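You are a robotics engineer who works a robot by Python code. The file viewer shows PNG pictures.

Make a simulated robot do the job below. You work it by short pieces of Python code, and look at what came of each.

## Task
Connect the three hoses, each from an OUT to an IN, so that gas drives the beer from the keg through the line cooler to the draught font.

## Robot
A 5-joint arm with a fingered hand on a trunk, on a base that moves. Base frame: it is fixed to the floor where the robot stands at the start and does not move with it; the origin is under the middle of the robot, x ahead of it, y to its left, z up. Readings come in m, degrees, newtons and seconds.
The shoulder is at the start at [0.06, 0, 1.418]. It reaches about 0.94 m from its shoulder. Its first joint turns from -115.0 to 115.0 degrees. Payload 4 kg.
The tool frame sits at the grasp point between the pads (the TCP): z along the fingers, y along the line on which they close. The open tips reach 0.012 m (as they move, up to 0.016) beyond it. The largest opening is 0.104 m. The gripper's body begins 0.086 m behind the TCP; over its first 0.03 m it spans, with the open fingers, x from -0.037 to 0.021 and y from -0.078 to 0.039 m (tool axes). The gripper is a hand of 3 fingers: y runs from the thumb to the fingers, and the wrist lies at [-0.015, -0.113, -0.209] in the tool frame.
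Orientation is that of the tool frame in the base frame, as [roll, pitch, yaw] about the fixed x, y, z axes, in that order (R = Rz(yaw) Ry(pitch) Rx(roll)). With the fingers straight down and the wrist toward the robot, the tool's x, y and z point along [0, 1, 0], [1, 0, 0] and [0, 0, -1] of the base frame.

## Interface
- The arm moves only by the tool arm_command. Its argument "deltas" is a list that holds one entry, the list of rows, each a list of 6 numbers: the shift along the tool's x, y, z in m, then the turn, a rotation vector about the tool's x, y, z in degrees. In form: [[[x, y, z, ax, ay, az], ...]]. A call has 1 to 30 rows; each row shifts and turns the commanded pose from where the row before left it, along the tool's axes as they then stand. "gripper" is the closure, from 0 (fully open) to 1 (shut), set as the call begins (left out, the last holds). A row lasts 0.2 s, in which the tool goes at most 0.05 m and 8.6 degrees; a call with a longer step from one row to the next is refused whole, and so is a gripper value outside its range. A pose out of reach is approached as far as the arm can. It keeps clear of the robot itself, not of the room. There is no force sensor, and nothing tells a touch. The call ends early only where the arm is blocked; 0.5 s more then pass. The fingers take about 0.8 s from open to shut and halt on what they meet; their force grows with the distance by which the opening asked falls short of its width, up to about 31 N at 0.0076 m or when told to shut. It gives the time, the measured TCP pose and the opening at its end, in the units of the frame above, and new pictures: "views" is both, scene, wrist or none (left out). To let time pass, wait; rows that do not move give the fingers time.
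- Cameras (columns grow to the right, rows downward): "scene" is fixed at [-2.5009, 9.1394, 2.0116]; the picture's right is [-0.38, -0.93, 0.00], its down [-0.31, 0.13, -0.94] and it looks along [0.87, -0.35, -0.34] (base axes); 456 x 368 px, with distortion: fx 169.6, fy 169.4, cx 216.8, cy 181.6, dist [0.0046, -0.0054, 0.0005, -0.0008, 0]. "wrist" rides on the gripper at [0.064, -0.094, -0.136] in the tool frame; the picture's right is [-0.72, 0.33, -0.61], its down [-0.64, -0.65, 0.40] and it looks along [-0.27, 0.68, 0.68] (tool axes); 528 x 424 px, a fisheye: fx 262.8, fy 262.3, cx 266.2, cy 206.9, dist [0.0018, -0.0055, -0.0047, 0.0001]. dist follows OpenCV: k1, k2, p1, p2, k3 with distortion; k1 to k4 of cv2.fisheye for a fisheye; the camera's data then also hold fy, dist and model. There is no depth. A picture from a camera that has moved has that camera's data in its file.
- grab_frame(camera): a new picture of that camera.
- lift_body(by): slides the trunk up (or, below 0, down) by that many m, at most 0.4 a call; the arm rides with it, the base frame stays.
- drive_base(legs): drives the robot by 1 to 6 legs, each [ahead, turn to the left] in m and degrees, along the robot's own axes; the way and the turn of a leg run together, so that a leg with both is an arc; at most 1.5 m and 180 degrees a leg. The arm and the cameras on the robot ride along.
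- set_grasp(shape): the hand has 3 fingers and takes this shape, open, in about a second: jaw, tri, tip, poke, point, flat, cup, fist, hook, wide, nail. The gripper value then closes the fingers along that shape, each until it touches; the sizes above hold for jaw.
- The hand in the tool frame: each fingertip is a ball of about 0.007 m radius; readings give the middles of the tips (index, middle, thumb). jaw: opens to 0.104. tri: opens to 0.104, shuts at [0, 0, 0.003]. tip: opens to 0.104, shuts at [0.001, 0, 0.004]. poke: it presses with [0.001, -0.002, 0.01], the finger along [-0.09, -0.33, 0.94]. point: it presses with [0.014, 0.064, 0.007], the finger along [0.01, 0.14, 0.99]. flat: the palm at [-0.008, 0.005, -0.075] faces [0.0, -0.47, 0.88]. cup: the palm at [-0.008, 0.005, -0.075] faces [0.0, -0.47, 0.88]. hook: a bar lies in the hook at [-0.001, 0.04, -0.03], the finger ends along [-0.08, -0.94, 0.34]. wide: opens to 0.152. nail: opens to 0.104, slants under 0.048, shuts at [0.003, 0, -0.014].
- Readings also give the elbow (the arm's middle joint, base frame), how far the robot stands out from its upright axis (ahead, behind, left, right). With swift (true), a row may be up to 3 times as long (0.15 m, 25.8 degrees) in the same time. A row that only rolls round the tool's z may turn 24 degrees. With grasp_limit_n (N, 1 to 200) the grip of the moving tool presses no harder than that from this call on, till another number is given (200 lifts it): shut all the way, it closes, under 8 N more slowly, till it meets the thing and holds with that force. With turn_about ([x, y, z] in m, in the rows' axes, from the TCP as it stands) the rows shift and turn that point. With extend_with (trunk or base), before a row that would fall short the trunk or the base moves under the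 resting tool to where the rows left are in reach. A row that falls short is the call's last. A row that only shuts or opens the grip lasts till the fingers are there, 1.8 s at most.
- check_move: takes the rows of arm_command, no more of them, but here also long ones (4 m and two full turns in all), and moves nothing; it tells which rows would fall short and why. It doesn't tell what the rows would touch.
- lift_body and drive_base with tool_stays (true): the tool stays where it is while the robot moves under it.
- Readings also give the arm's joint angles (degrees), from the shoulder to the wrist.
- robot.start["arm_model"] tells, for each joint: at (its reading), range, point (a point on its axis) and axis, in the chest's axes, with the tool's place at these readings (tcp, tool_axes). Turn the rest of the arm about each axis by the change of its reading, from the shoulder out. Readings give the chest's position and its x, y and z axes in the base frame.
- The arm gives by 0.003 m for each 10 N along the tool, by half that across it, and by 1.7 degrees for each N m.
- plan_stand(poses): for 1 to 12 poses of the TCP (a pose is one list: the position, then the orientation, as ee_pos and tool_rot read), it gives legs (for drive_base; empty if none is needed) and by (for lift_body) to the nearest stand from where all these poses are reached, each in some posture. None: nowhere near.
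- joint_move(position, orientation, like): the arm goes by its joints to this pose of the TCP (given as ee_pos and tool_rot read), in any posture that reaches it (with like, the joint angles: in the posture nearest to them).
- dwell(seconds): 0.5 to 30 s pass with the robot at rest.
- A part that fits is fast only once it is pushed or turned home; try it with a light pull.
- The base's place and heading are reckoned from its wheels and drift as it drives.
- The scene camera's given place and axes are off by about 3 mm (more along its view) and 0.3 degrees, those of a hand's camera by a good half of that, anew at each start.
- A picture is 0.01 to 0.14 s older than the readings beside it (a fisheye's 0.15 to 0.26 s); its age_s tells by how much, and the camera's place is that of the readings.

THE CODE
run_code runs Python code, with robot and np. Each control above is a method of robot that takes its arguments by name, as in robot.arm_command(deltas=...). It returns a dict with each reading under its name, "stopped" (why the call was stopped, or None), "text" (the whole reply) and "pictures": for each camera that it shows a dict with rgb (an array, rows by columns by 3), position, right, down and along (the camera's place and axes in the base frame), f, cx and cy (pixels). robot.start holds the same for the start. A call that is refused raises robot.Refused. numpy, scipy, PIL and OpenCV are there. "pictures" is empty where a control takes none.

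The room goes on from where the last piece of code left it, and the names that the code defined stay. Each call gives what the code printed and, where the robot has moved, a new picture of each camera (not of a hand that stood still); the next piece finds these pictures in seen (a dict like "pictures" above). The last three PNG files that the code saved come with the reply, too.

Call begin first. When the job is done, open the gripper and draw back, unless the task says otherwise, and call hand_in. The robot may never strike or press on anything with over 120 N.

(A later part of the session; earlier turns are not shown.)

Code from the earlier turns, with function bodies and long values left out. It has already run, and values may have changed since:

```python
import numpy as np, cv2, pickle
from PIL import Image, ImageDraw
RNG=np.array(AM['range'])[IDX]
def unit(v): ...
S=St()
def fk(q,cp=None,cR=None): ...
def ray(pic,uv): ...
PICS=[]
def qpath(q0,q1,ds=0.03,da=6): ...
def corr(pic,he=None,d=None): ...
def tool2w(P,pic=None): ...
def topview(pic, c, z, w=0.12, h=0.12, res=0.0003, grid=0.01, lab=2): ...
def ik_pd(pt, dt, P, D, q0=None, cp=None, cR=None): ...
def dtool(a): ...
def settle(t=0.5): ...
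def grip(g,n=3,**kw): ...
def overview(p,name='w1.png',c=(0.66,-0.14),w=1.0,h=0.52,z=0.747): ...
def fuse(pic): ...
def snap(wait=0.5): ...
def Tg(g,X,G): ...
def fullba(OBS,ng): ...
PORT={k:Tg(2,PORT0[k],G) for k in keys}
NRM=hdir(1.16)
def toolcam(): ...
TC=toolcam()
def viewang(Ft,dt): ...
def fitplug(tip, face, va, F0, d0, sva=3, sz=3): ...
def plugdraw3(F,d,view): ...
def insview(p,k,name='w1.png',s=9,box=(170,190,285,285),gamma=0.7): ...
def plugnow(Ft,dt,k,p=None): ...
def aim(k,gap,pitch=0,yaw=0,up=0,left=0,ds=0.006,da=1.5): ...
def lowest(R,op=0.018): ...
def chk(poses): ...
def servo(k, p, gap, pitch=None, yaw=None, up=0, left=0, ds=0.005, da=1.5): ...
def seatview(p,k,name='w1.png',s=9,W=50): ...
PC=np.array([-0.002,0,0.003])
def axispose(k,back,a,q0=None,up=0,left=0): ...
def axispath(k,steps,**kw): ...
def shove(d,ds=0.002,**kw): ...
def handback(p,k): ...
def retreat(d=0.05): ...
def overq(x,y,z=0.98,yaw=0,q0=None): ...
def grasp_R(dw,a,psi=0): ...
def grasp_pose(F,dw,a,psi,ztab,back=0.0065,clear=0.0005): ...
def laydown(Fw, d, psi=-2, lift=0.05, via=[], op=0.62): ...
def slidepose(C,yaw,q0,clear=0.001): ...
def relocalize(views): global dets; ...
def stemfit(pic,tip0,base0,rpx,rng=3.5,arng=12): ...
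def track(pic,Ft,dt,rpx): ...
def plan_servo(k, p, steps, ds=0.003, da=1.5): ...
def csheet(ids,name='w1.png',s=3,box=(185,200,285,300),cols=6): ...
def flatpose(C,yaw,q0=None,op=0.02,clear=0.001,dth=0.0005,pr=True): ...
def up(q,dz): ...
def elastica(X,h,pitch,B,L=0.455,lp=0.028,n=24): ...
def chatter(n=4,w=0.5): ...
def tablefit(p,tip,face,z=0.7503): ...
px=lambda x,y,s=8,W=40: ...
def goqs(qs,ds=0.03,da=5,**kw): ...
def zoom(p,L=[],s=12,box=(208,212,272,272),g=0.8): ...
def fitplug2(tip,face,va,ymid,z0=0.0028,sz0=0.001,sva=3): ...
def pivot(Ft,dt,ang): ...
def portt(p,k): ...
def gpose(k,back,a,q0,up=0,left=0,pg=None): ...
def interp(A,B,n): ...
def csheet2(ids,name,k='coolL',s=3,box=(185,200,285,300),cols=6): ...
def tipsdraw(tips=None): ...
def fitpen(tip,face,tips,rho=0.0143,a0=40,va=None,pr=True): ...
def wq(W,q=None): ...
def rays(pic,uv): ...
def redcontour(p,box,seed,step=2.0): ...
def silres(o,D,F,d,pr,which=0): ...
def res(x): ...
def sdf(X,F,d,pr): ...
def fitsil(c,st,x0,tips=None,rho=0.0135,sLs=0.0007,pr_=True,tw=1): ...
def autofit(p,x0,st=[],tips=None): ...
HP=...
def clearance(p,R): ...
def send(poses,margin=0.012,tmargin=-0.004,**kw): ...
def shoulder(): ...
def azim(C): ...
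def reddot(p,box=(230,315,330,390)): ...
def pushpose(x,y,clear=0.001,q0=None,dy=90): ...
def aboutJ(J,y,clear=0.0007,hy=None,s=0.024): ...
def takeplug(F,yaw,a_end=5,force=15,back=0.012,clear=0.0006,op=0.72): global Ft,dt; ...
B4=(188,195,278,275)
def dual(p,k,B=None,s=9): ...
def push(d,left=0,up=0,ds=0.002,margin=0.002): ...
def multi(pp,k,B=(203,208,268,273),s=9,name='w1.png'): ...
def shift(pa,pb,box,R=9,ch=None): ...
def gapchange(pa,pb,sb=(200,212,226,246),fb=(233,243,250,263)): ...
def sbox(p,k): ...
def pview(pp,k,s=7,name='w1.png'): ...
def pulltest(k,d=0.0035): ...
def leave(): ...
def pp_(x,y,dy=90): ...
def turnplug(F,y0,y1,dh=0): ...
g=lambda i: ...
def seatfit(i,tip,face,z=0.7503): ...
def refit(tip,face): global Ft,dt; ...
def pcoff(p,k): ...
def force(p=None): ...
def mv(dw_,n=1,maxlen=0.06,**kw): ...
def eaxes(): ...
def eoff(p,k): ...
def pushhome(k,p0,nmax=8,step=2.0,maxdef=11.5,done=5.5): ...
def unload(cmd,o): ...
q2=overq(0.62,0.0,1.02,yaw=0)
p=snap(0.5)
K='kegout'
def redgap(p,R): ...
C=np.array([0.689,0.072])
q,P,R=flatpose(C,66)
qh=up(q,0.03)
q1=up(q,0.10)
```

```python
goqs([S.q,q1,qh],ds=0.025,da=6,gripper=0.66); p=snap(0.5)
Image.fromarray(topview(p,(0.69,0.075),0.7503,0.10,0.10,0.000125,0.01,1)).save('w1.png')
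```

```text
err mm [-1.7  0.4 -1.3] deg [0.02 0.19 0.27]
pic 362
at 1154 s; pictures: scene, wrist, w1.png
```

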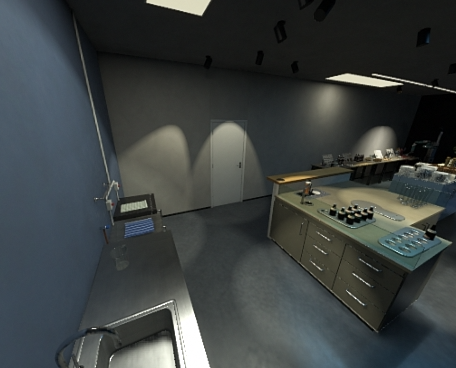

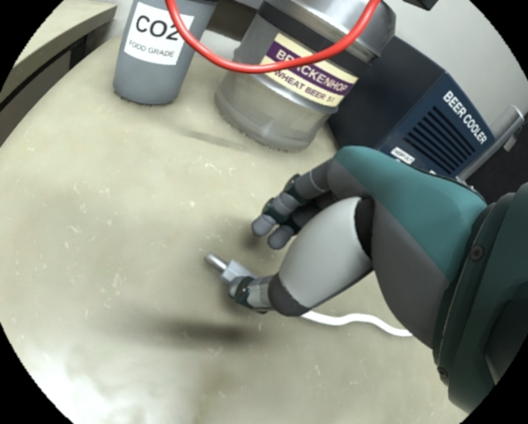

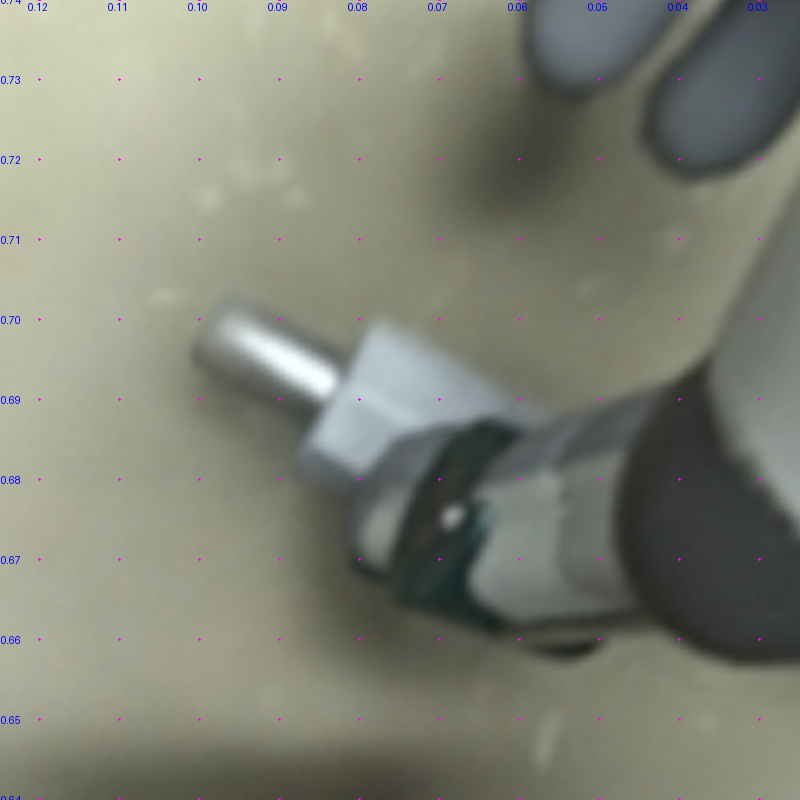

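```python
p=takeplug((0.691,0.0825),63,a_end=5.5); iseat=len(PICS)-2
Image.fromarray(np.hstack([zoom(corr(fuse(PICS[i])),[],9,B4,0.7) for i in (iseat,iseat+1)])).save('w2.png')
```

```text
[ 54.7  98.6  84.7 -48.4  21.8] a 15.3 cost 0.0 tips z [0.0121 0.0075 0.008 ]
  err mm [ 2.1 -0.7  1.1] deg [ 0.09 -0.36 -0.04]
  err mm [-0.7 -0.5 -1.3] deg [0.02 0.42 0.15]
tips z [0.7525 0.748  0.7479]
opening 0.0121 [ 0.0053  0.0127  0.0053 -0.0112  0.013   0.0034  0.0001 -0.0166  0.0032]
pic 363
[ 53.7  96.3  85.  -41.6   8.2] a 5.3 cost 0.0 tips z [0.0093 0.0076 0.0079]
  err mm [-0.2  1.8  0.6] deg [ 0.11 -0.07  0.06]
tips z [0.7508 0.7498 0.7505]
opening 0.0088 [ 0.0061  0.0104  0.0044 -0.0107  0.0097  0.0043  0.0001 -0.0146  0.0031]
pic 364
pic 365
0.0083 [ 0.0061  0.0104  0.0044 -0.0107  0.0097  0.0043  0.0001 -0.0146  0.0031]
at 1163 s; pictures: scene, wrist, w1.png, w2.png
```

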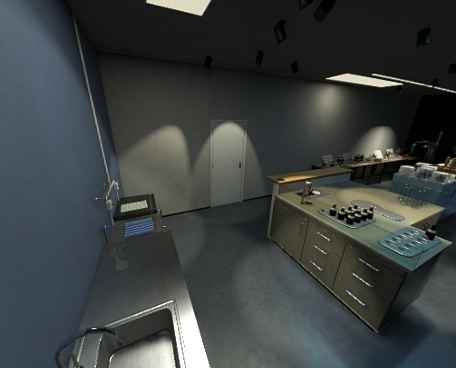

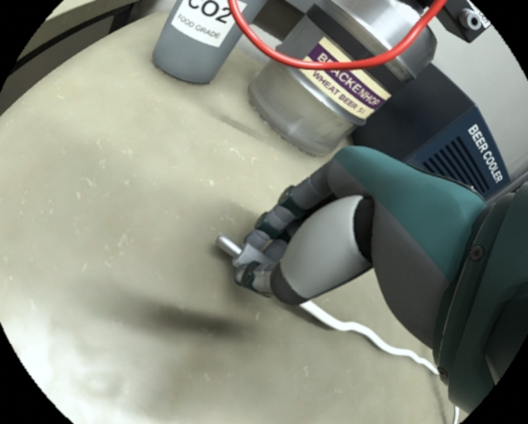

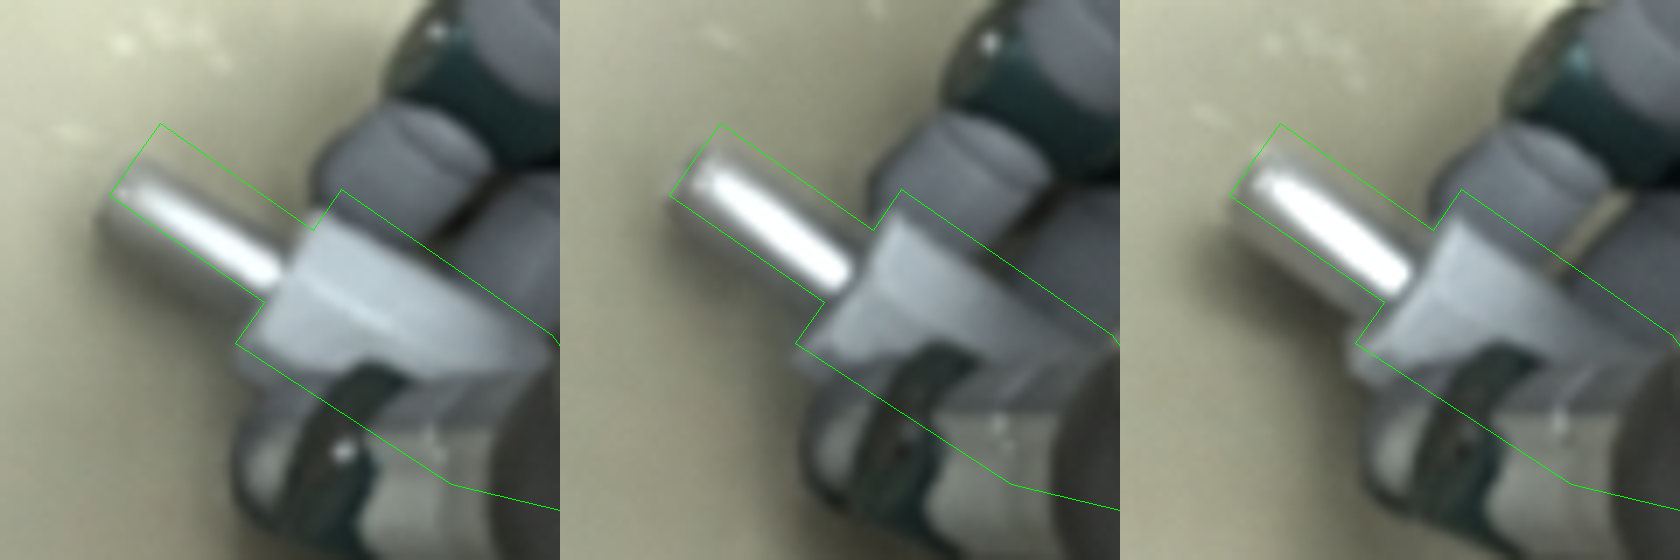

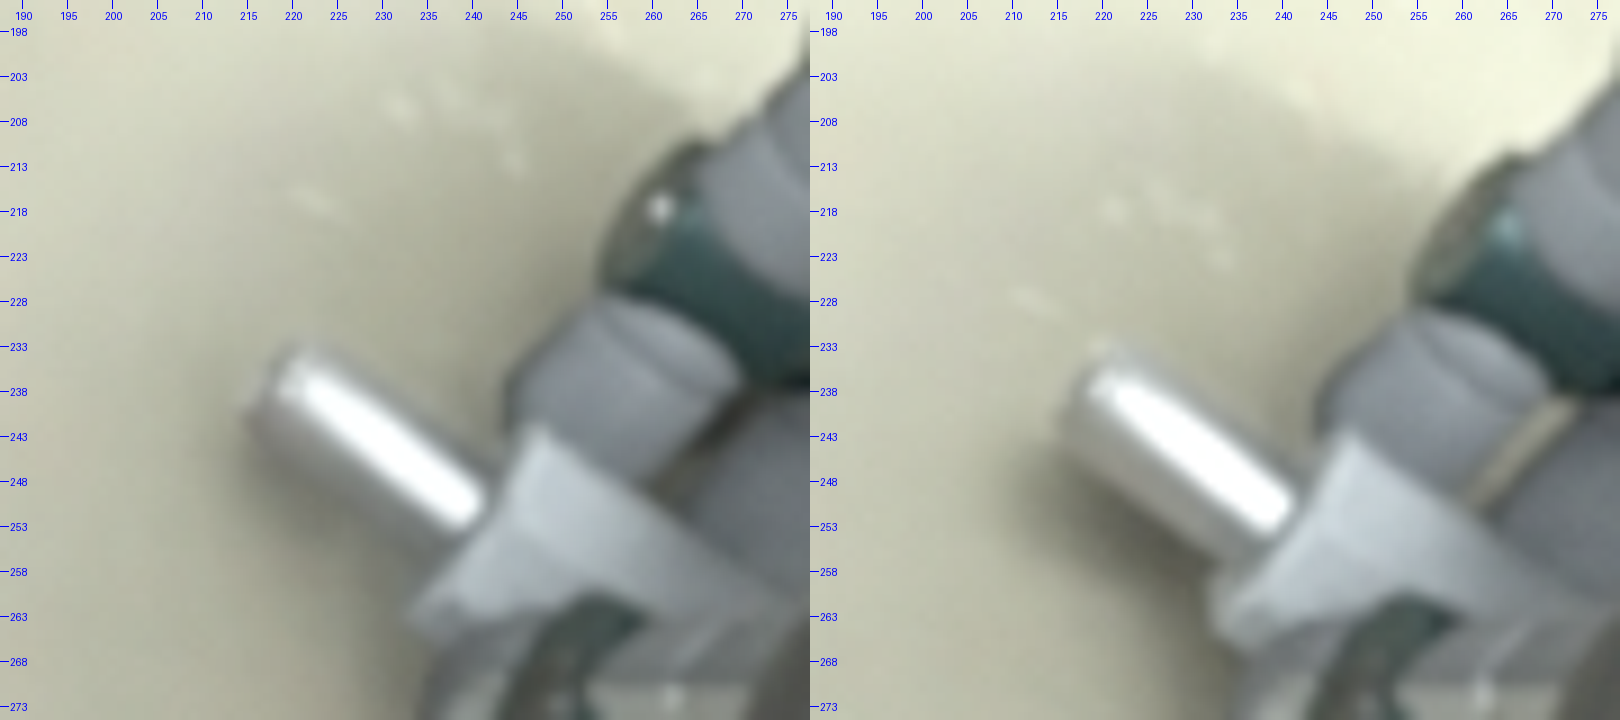

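```python
Ft,dt=seatfit(iseat,(218.4,237.4),(240.0,253.4)); print(Ft,dt)
pa=corr(fuse(PICS[-1])); pb=snap(2.0); print(shift(pa,pb,(212,230,250,262),5),S.op,np.array(S.r['fingertips']).ravel()); dual(pb,K)
```

```text
tip [28.  -3.5  6.4] F [10.1 -3.9  4.6]
[ 0.0101 -0.0039  0.0046] [0.9951 0.0225 0.0964]
pic 366
(array([0., 0.]), np.float32(0.9961706)) 0.0083 [ 0.0061  0.0104  0.0044 -0.0107  0.0097  0.0043  0.0001 -0.0146  0.0031]
[218.4003 237.4108] [239.9929 253.4038] 12.297105308758663
at 1165 s; pictures: scene, wrist, w1.png
```

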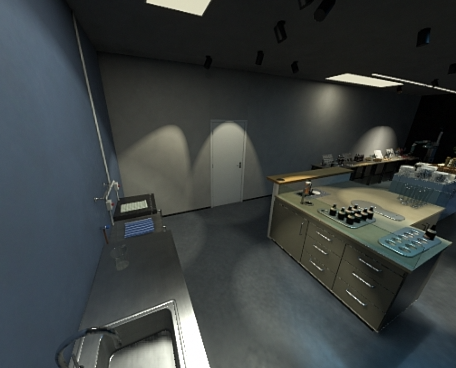

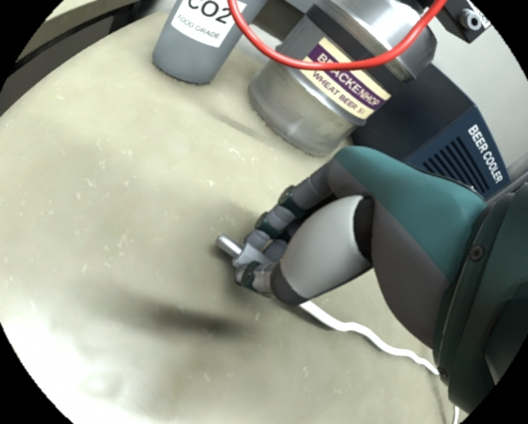

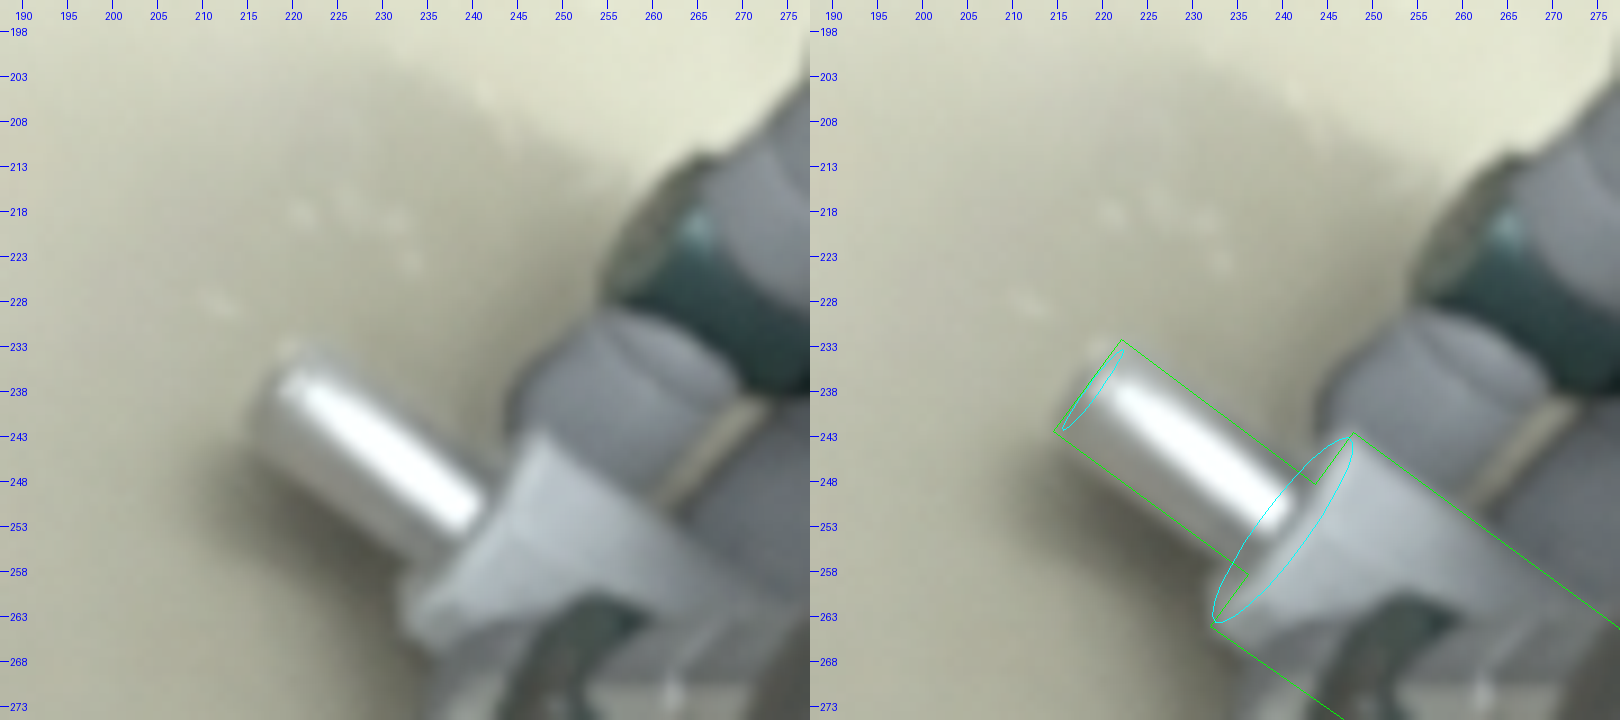

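```python
mv([0,0,-0.0195],3); r=settle(); print('tips z',tool2w(r['fingertips'])[:,2])
grip(0.78,3); mv([0,0,-0.0025],1); r=settle(); print('tips z',tool2w(r['fingertips'])[:,2])
grip(1,6,grasp_limit_n=3); r=settle(); print('tips z',tool2w(r['fingertips'])[:,2]); grip(1,4,grasp_limit_n=15); p2=snap(0); iseat=len(PICS)-1; mv([0,0,0.02],2); p3=snap(0); print(S.op,np.array(S.r['fingertips']).ravel())
Image.fromarray(np.hstack([zoom(x,[],9,B4,0.7) for x in (p2,p3)])).save('w2.png')
```

```text
tips z [0.7511 0.7496 0.7506]
opening 0.0218 [ 0.0057  0.018   0.0034 -0.0107  0.0186  0.0037  0.0001 -0.0201  0.0029]
tips z [0.7505 0.7487 0.7485]
opening 0.0132 [ 0.0058  0.0126  0.0042 -0.0114  0.0134  0.0038 -0.0002 -0.0173  0.0033]
tips z [0.7496 0.7484 0.7484]
opening 0.01 [ 0.0065  0.0108  0.0034 -0.0116  0.0121  0.004   0.0002 -0.016   0.0032]
pic 367
pic 368
0.0099 [ 0.0065  0.0108  0.0034 -0.0116  0.0121  0.004   0.0002 -0.016   0.0032]
at 1172 s; pictures: scene, wrist, w2.png
```

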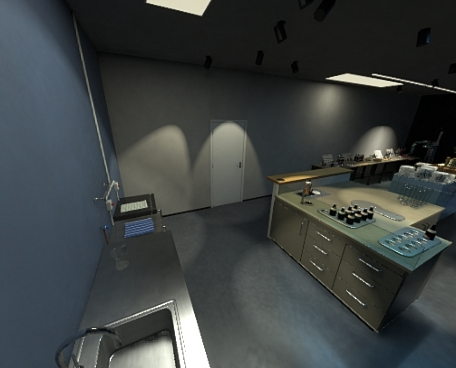

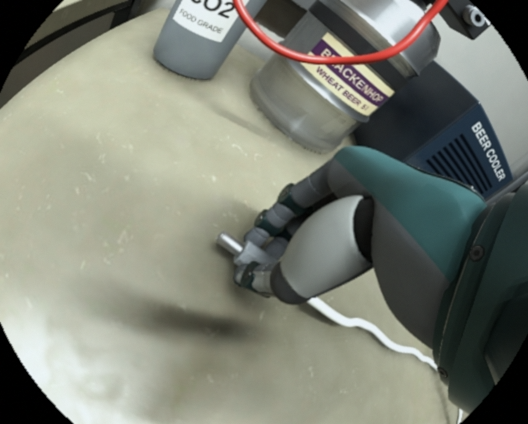

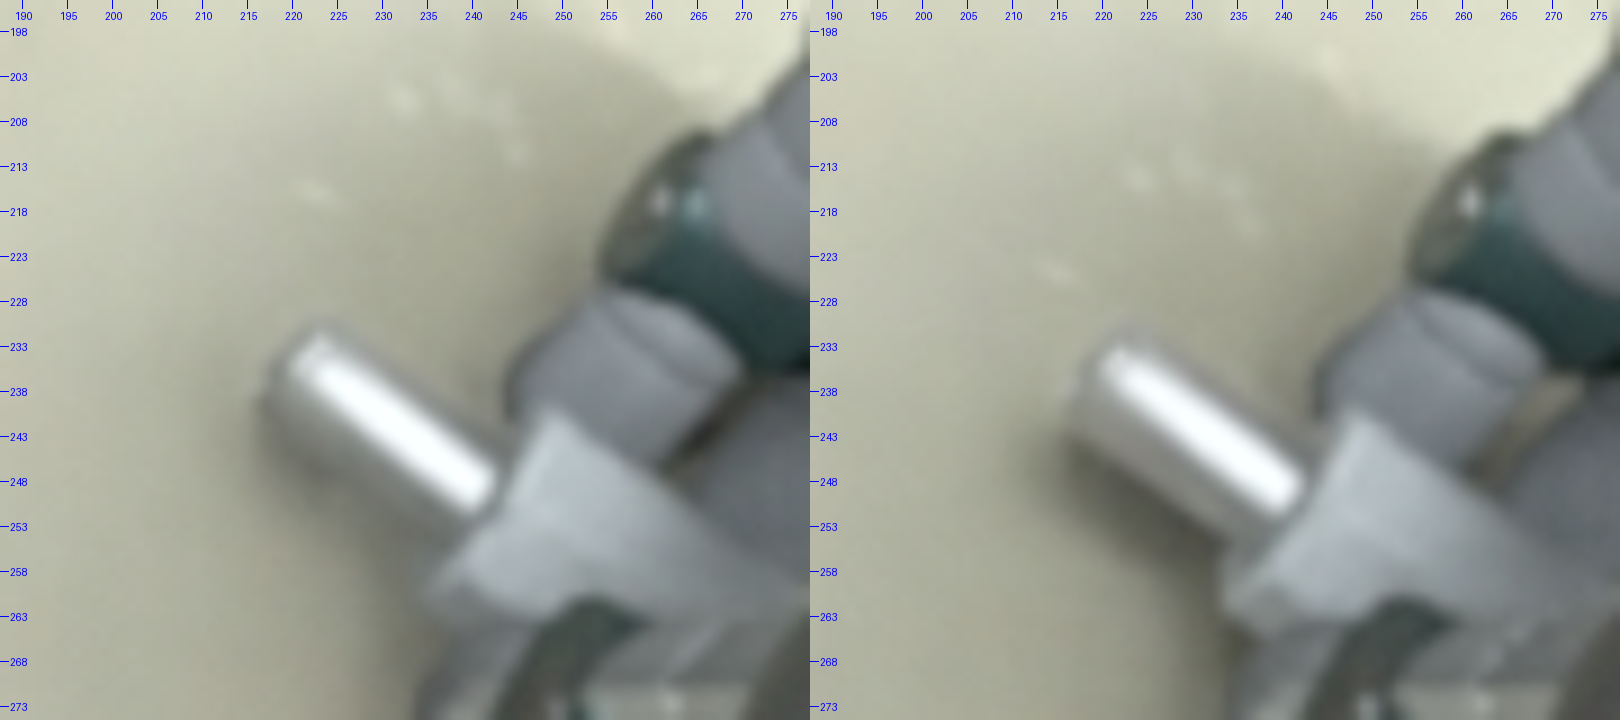

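```python
Ft,dt=seatfit(iseat,(219.8,235.2),(241.3,251.3)); print(Ft,dt)
F0=S.p+S.R@Ft; print(F0)
W=[((0.69,0.075,0.83),72,0),((0.69,0.065,0.91),50,0),((0.71,0.055,0.98),25,0),((0.73,0.05,1.025),8,0),((0.78,-0.009,1.023),1.4,0)]
QS=wq(W); print(np.round(QS,1))
poses=sum([qpath(a,b,0.02,4) for a,b in zip(QS[:-1],QS[1:])],[]); print(len(poses), np.array([clearance(*P_) for P_ in poses]).min(0), min(redgap(*P_)[0] for P_ in poses))
```

```text
tip [28.3 -2.3  5. ] F [10.4 -2.8  3.3]
[ 0.0104 -0.0028  0.0033] [0.995  0.0267 0.0966]
[0.6807 0.0864 0.7682]
[[ 53.5  93.2  88.7 -42.3   8.5]
 [ 54.7  82.9  98.  -40.8   8.5]
 [ 57.1  68.7  93.7   6.2  29.6]
 [ 58.3  59.9  95.5  17.8  53.7]
 [ 58.2  54.7  96.   23.6  70.9]
 [ 62.5  61.5  80.5  32.4  73.2]]
30 [0.0903 0.0338] 0.0586
at 1172 s; pictures: none, as the robot has not moved
```

```python
goqs(QS[:4],ds=0.018,da=4); p1=snap(0); print(S.op); s_=shift(p3,p1,(216,230,246,258),6); print(s_)
if S.op>0.008:
    goqs([S.q]+QS[4:],ds=0.015,da=4); p=snap(0.5); print(S.op,np.array(S.r['fingertips']).ravel()); dual(p,K)
```

```text
err mm [1.4 0.7 0.8] deg [ 0.09  0.13 -0.56]
pic 369
0.0108
(array([1.75, 2.5 ]), np.float32(0.082521446))
  err mm [-0.5  0.5  0.7] deg [-0.07  0.    0.45]
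pic 370
0.0109 [ 0.0065  0.0113  0.0042 -0.0116  0.0121  0.004   0.0015 -0.0159  0.0032]
[219.8    235.2114] [241.3746 251.3648] 12.13849820744231
at 1181 s; pictures: scene, wrist, w1.png
```

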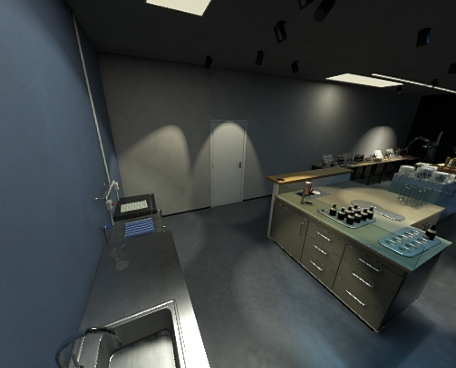

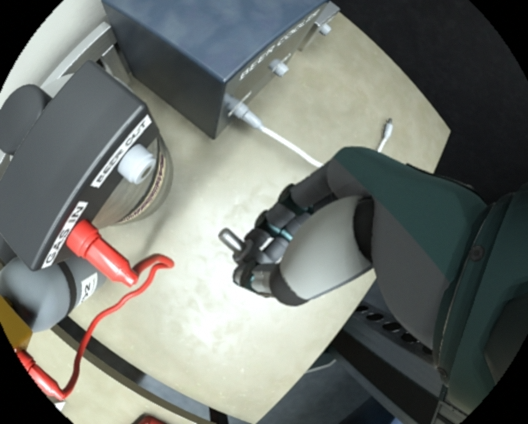

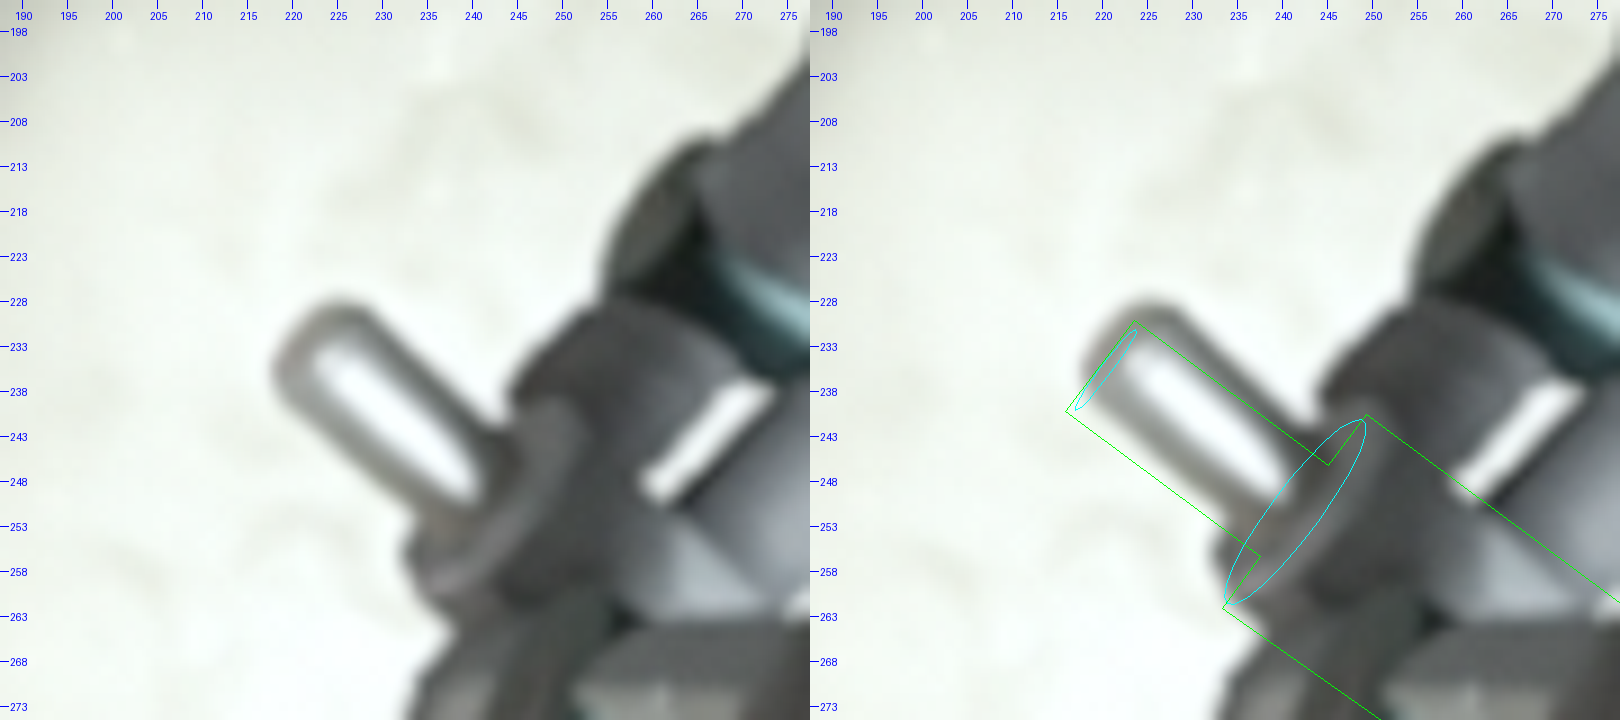

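```python
def refit_y(tip,face,ytip=None,yf=None):
    global Ft,dt
    o=np.array(TC['position']); T0=Ft+0.018*dt
    out=[]
    for u,yy in ((tip,T0[1] if ytip is None else ytip),(face,Ft[1] if yf is None else yf)):
        r_=ray(TC,np.array(u,float)); out.append(o+r_*(yy-o[1])/r_[1])
    T_,F_=out; print('tip',(T_*1000).round(1),'F',(F_*1000).round(1),'len',np.linalg.norm(T_-F_).round(4))
    assert np.linalg.norm(F_-Ft)<0.004 and np.linalg.norm(T_-T0)<0.007
    dt=unit(T_-F_); Ft=T_-0.018*dt; print(Ft.round(4),dt.round(3))
refit_y((222.0,231.9),(242.3,249.8))
pb=snap(1.0); print(shift(p,pb,(216,226,240,250),5),S.op); dual(pb,K)
```

```text
tip [29.3 -2.3  0.4] F [11.1 -2.8  1.1] len 0.0182
[ 0.0113 -0.0028  0.0011] [ 0.999  0.026 -0.04 ]
pic 371
(array([ 5., -2.]), np.float32(0.6531675)) 0.0096
[221.9996 231.9123] [242.0498 249.5928] 18.53372554286077
at 1186 s; pictures: scene, wrist, w1.png
```

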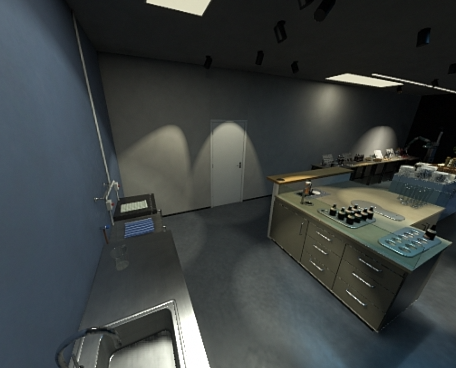

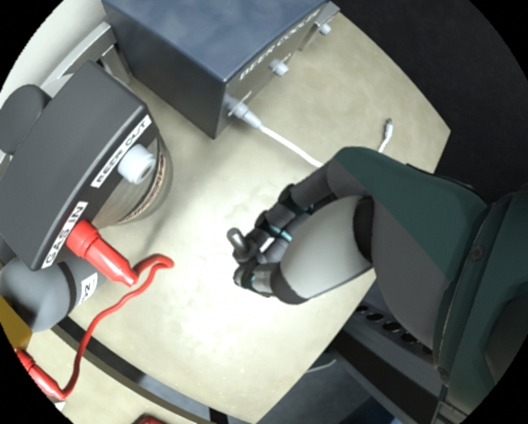

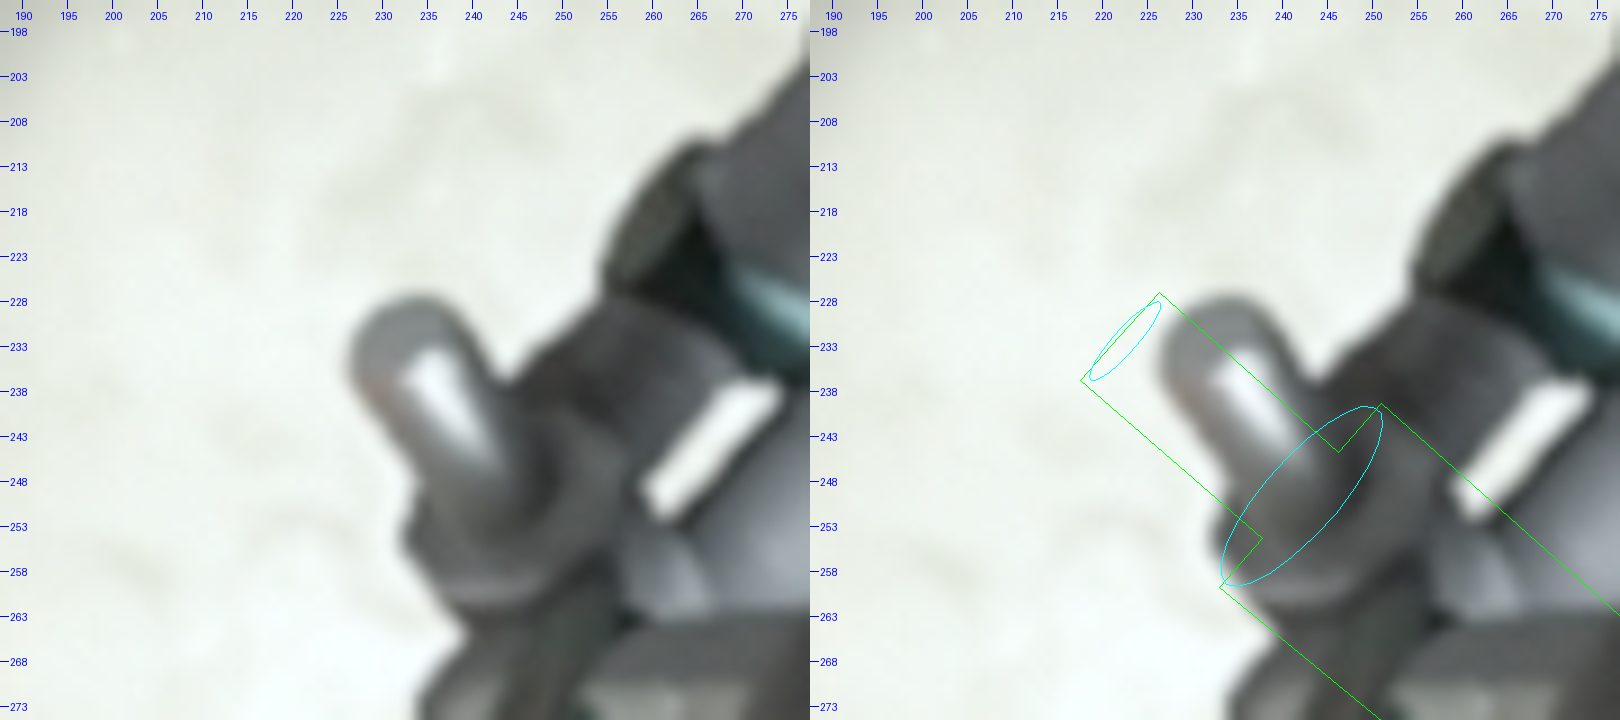

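```python
Ft=np.array([0.0104,-0.0028,0.0033]); dt=unit(np.array([0.995,0.0267,0.0966]))
QS=wq([((0.73,-0.01,0.95),15,0),((0.70,0.0,0.86),40,0),((0.69,0.0,0.785),62,0)])
goqs(QS,ds=0.04,da=8); p=snap(0); print(S.op,np.array(S.r['fingertips']).ravel()); dual(p,K)
```

```text
err mm [-0.2 -2.1  0.7] deg [ 0.03 -0.04 -0.07]
pic 372
0.0084 [ 0.0044  0.0124  0.0051 -0.0112  0.0091  0.0039  0.0021 -0.015   0.0029]
[219.7572 235.1954] [241.3324 251.35  ] 12.12653260236295
at 1193 s; pictures: scene, wrist, w1.png
```

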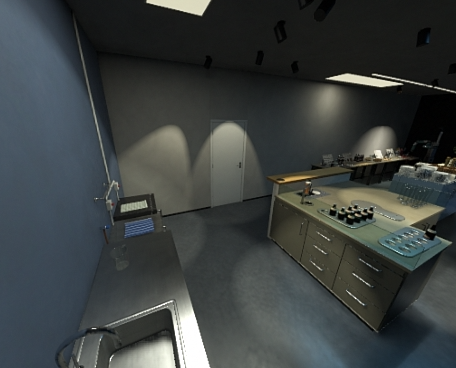

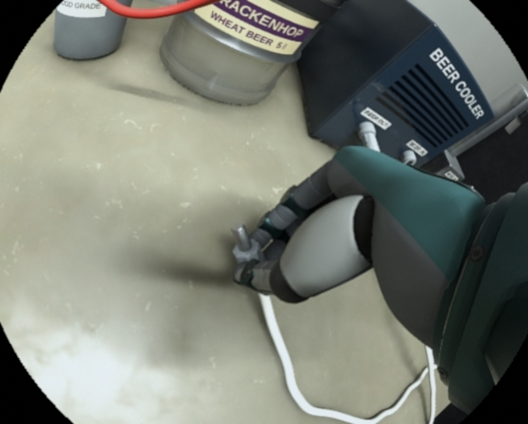

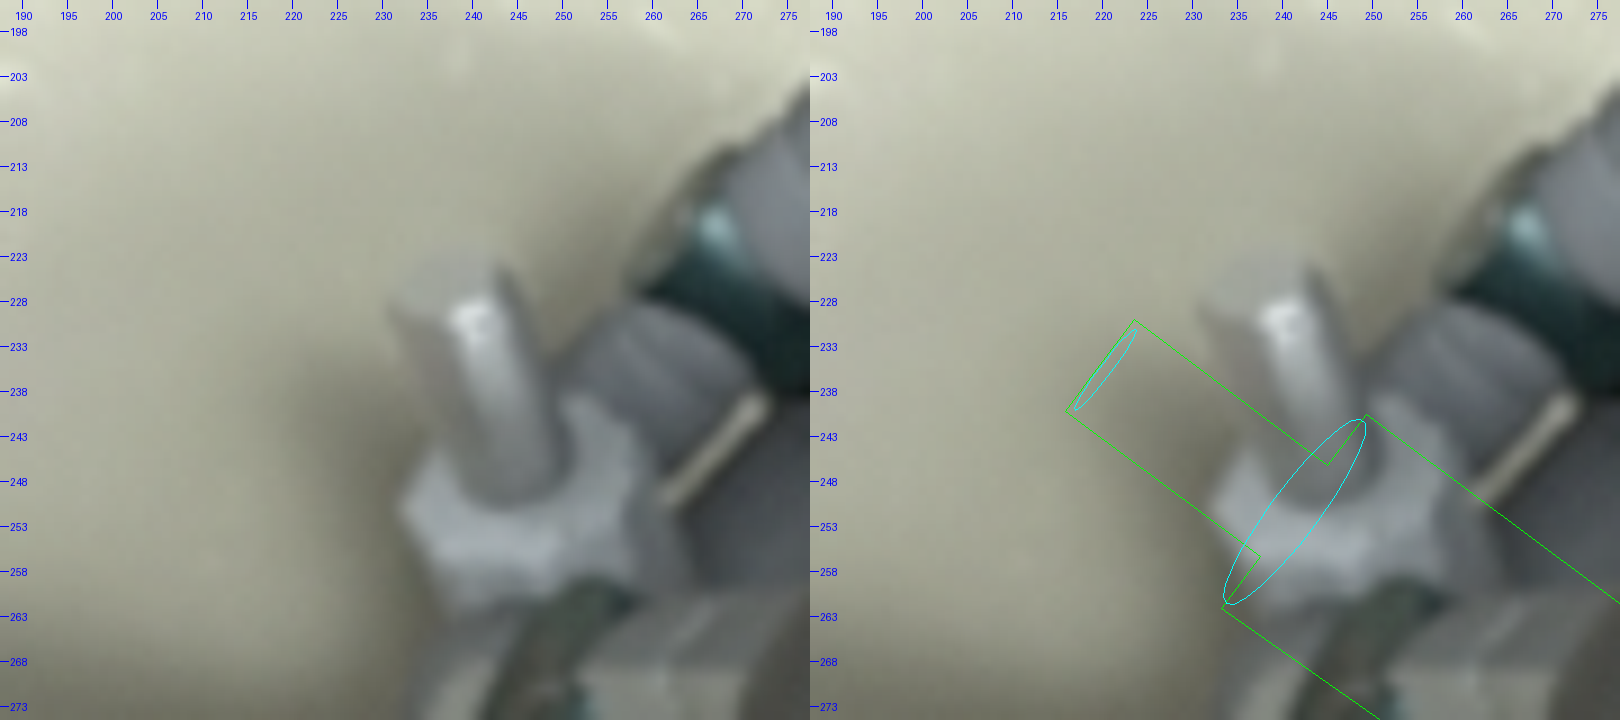

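```python
grip(1,2,grasp_limit_n=3); mv([0,0,-0.012],2); r=settle(); print('tips z',tool2w(r['fingertips'])[:,2])
mv([0,0,-0.012],3); r=settle(); print('tips z',tool2w(r['fingertips'])[:,2],S.op)
grip(0.68,4); mv([0,0,0.02],2); p=snap(0.5)
Image.fromarray(np.hstack([zoom(corr(fuse(PICS[i])),plugdraw3(Ft,dt,TC['position']),6,B4,0.7) for i in (368,369,370)])).save('w2.png')
Image.fromarray(topview(p,(0.68,-0.01),0.7503,0.12,0.12,0.00015,0.01,1)).save('w1.png')
```

```text
opening 0.0109 [ 0.0058  0.0115  0.0042 -0.0112  0.0113  0.004  -0.0001 -0.0153  0.0033]
tips z [0.7705 0.7697 0.7737]
tips z [0.7575 0.758  0.7612] 0.0099
opening 0.0337 [ 0.0061  0.025   0.0042 -0.0109  0.024   0.004  -0.0001 -0.0246  0.0029]
pic 373
at 1201 s; pictures: scene, wrist, w2.png, w1.png
```

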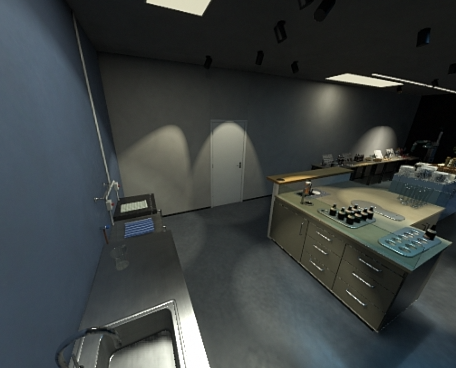

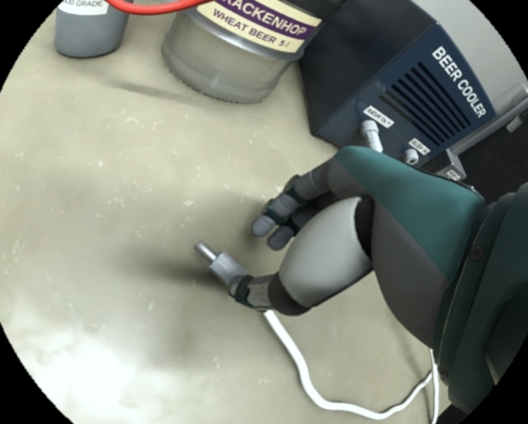

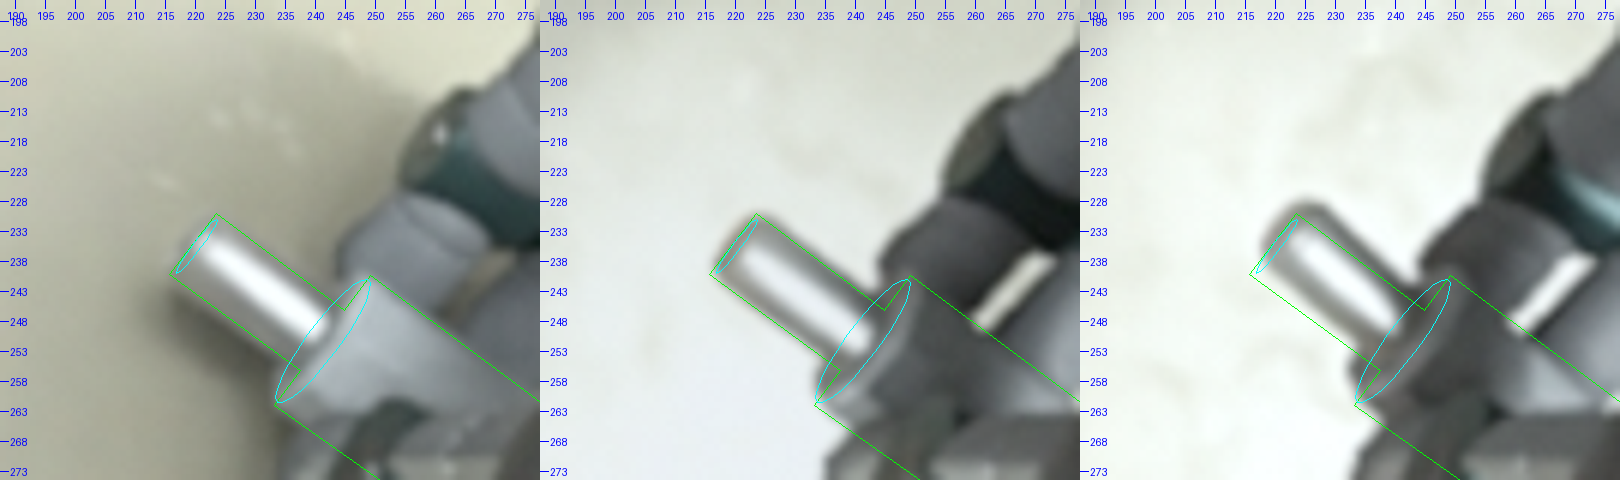

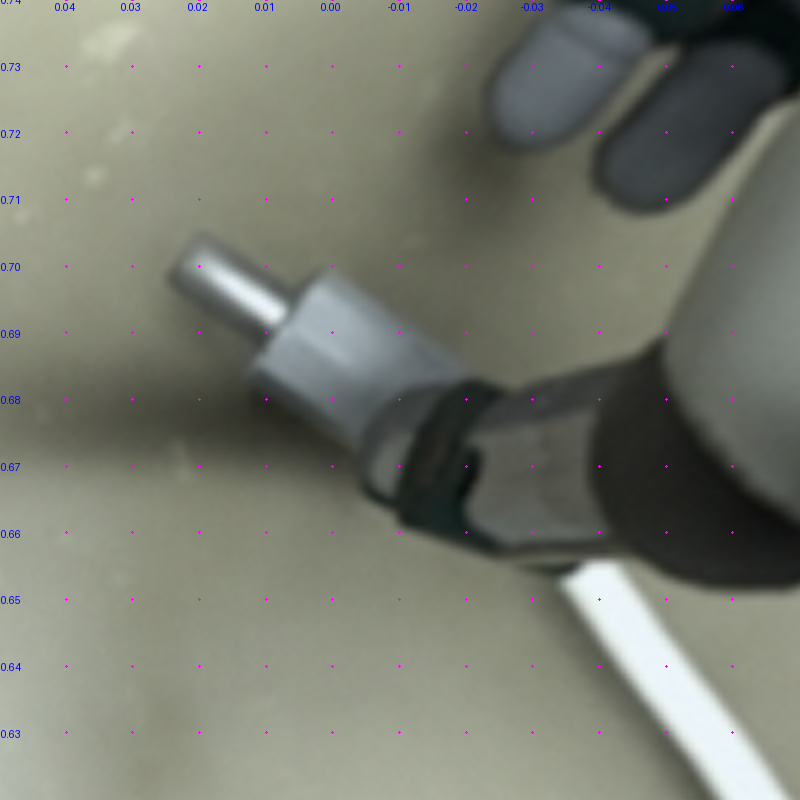

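```python
print(RNG); print(S.cp, S.r['stands out'])
for C,yaw,dth in [((0.447,0.15),90,-0.0075),((0.447,0.17),90,-0.0075),((0.447,0.19),90,-0.0075),((0.447,0.17),90,-0.005),((0.447,0.17),90,0.0)]:
    try:
        q,P,R=flatpose(C,yaw,[45-azim(C),90,115,-90,5],dth=dth,op=0.015); print('   az',round(azim(C),1),'z axis',R[:,2].round(2))
    except AssertionError as e: print('fail')
```

```text
[[-112.  112.]
 [ -18.  155.]
 [   2.  147.]
 [-115.  115.]
 [-172.  172.]]
[0.1517 0.0853 1.3842] [0.345, 0.286, 0.326, 0.513]
[ 43.5 115.5 106.3 -96.2   1.9] a 1.6 cost 0.0 tips z [0.0086 0.008  0.0005]
   az 5.0 z axis [ 0.3   0.03 -0.95]
[ 39.7 116.6 105.2 -97.7   6.4] a 5.6 cost 0.0 tips z [0.0097 0.008  0.0005]
   az 9.5 z axis [ 0.32  0.1  -0.94]
[ 35.9 117.8 103.7 -99.3  10.9] a 9.8 cost 0.0 tips z [0.0109 0.008  0.0005]
   az 13.8 z axis [ 0.34  0.17 -0.93]
[ 39.7 112.8 108.2 -91.8   6.6] a 5.2 cost 0.0 tips z [0.0097 0.008  0.003 ]
   az 9.5 z axis [ 0.23  0.09 -0.97]
[ 39.7 105.6 112.4 -78.5   6.7] a 4.4 cost 0.0 tips z [0.0095 0.008  0.008 ]
   az 9.5 z axis [ 0.06  0.08 -1.  ]
at 1201 s; pictures: none, as the robot has not moved
```

```python
p=takeplug((0.6915,0.0065),56.3,a_end=8,clear=-0.0005); iseat=len(PICS)-2
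Image.fromarray(np.hstack([zoom(corr(fuse(PICS[i])),[],9,B4,0.7) for i in (iseat,iseat+1)])).save('w2.png')
def edgepose(C,yaw,dth,h=0,q0=None,clear=0.0):
    q=flatpose(C,yaw,[S.base[2]-azim(C),100,110,-80,5] if q0 is None else q0,dth=dth,op=0.013,clear=clear+h,pr=False)[0]; return q
qa=edgepose((0.60,0.06),72,0.0,0.035); qb=edgepose((0.50,0.15),85,-0.003,0.035); qc=edgepose((0.447,0.18),91.2,-0.007,0.025)
print(np.round([S.q,qa,qb,qc],1))
poses=sum([qpath(a,b,0.02,4) for a,b in zip([S.q,qa,qb],[qa,qb,qc])],[]); print(len(poses),np.array([clearance(*P_) for P_ in poses]).min(0))
```

```text
[ 63.   98.3  82.3 -44.8  19.9] a 13.7 cost 0.0 tips z [0.0117 0.0075 0.008 ]
  err mm [-0.9  0.5 -0.6] deg [0.2  0.27 0.11]
  err mm [-0.7 -1.2  1.2] deg [-0.06 -0.14  0.1 ]
tips z [0.7547 0.7511 0.7507]
opening 0.013 [ 0.006   0.0114  0.0044 -0.0108  0.0114  0.0038  0.0004 -0.0169  0.003 ]
pic 374
[ 62.4  97.3  82.2 -41.   12. ] a 8.0 cost 0.0 tips z [0.009  0.0065 0.0068]
  err mm [ 1.9  1.7 -1.2] deg [ 0.17 -0.21 -0.02]
tips z [0.7489 0.747  0.7486]
opening 0.0089 [ 0.006   0.0085  0.0043 -0.011   0.0088  0.0036  0.0013 -0.0127  0.0019]
pic 375
pic 376
0.0089 [ 0.006   0.0085  0.0043 -0.0094  0.0076  0.0029  0.0013 -0.0127  0.0019]
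[[  62.3   94.    86.2  -41.9   12.4]
 [  57.2   91.3  103.9  -56.2    7.4]
 [  44.4  101.   113.7  -82.3    7. ]
 [  37.6  113.7  110.  -100.4    7.4]]
18 [0.1664 0.0163]
at 1209 s; pictures: scene, wrist, w1.png, w2.png
```

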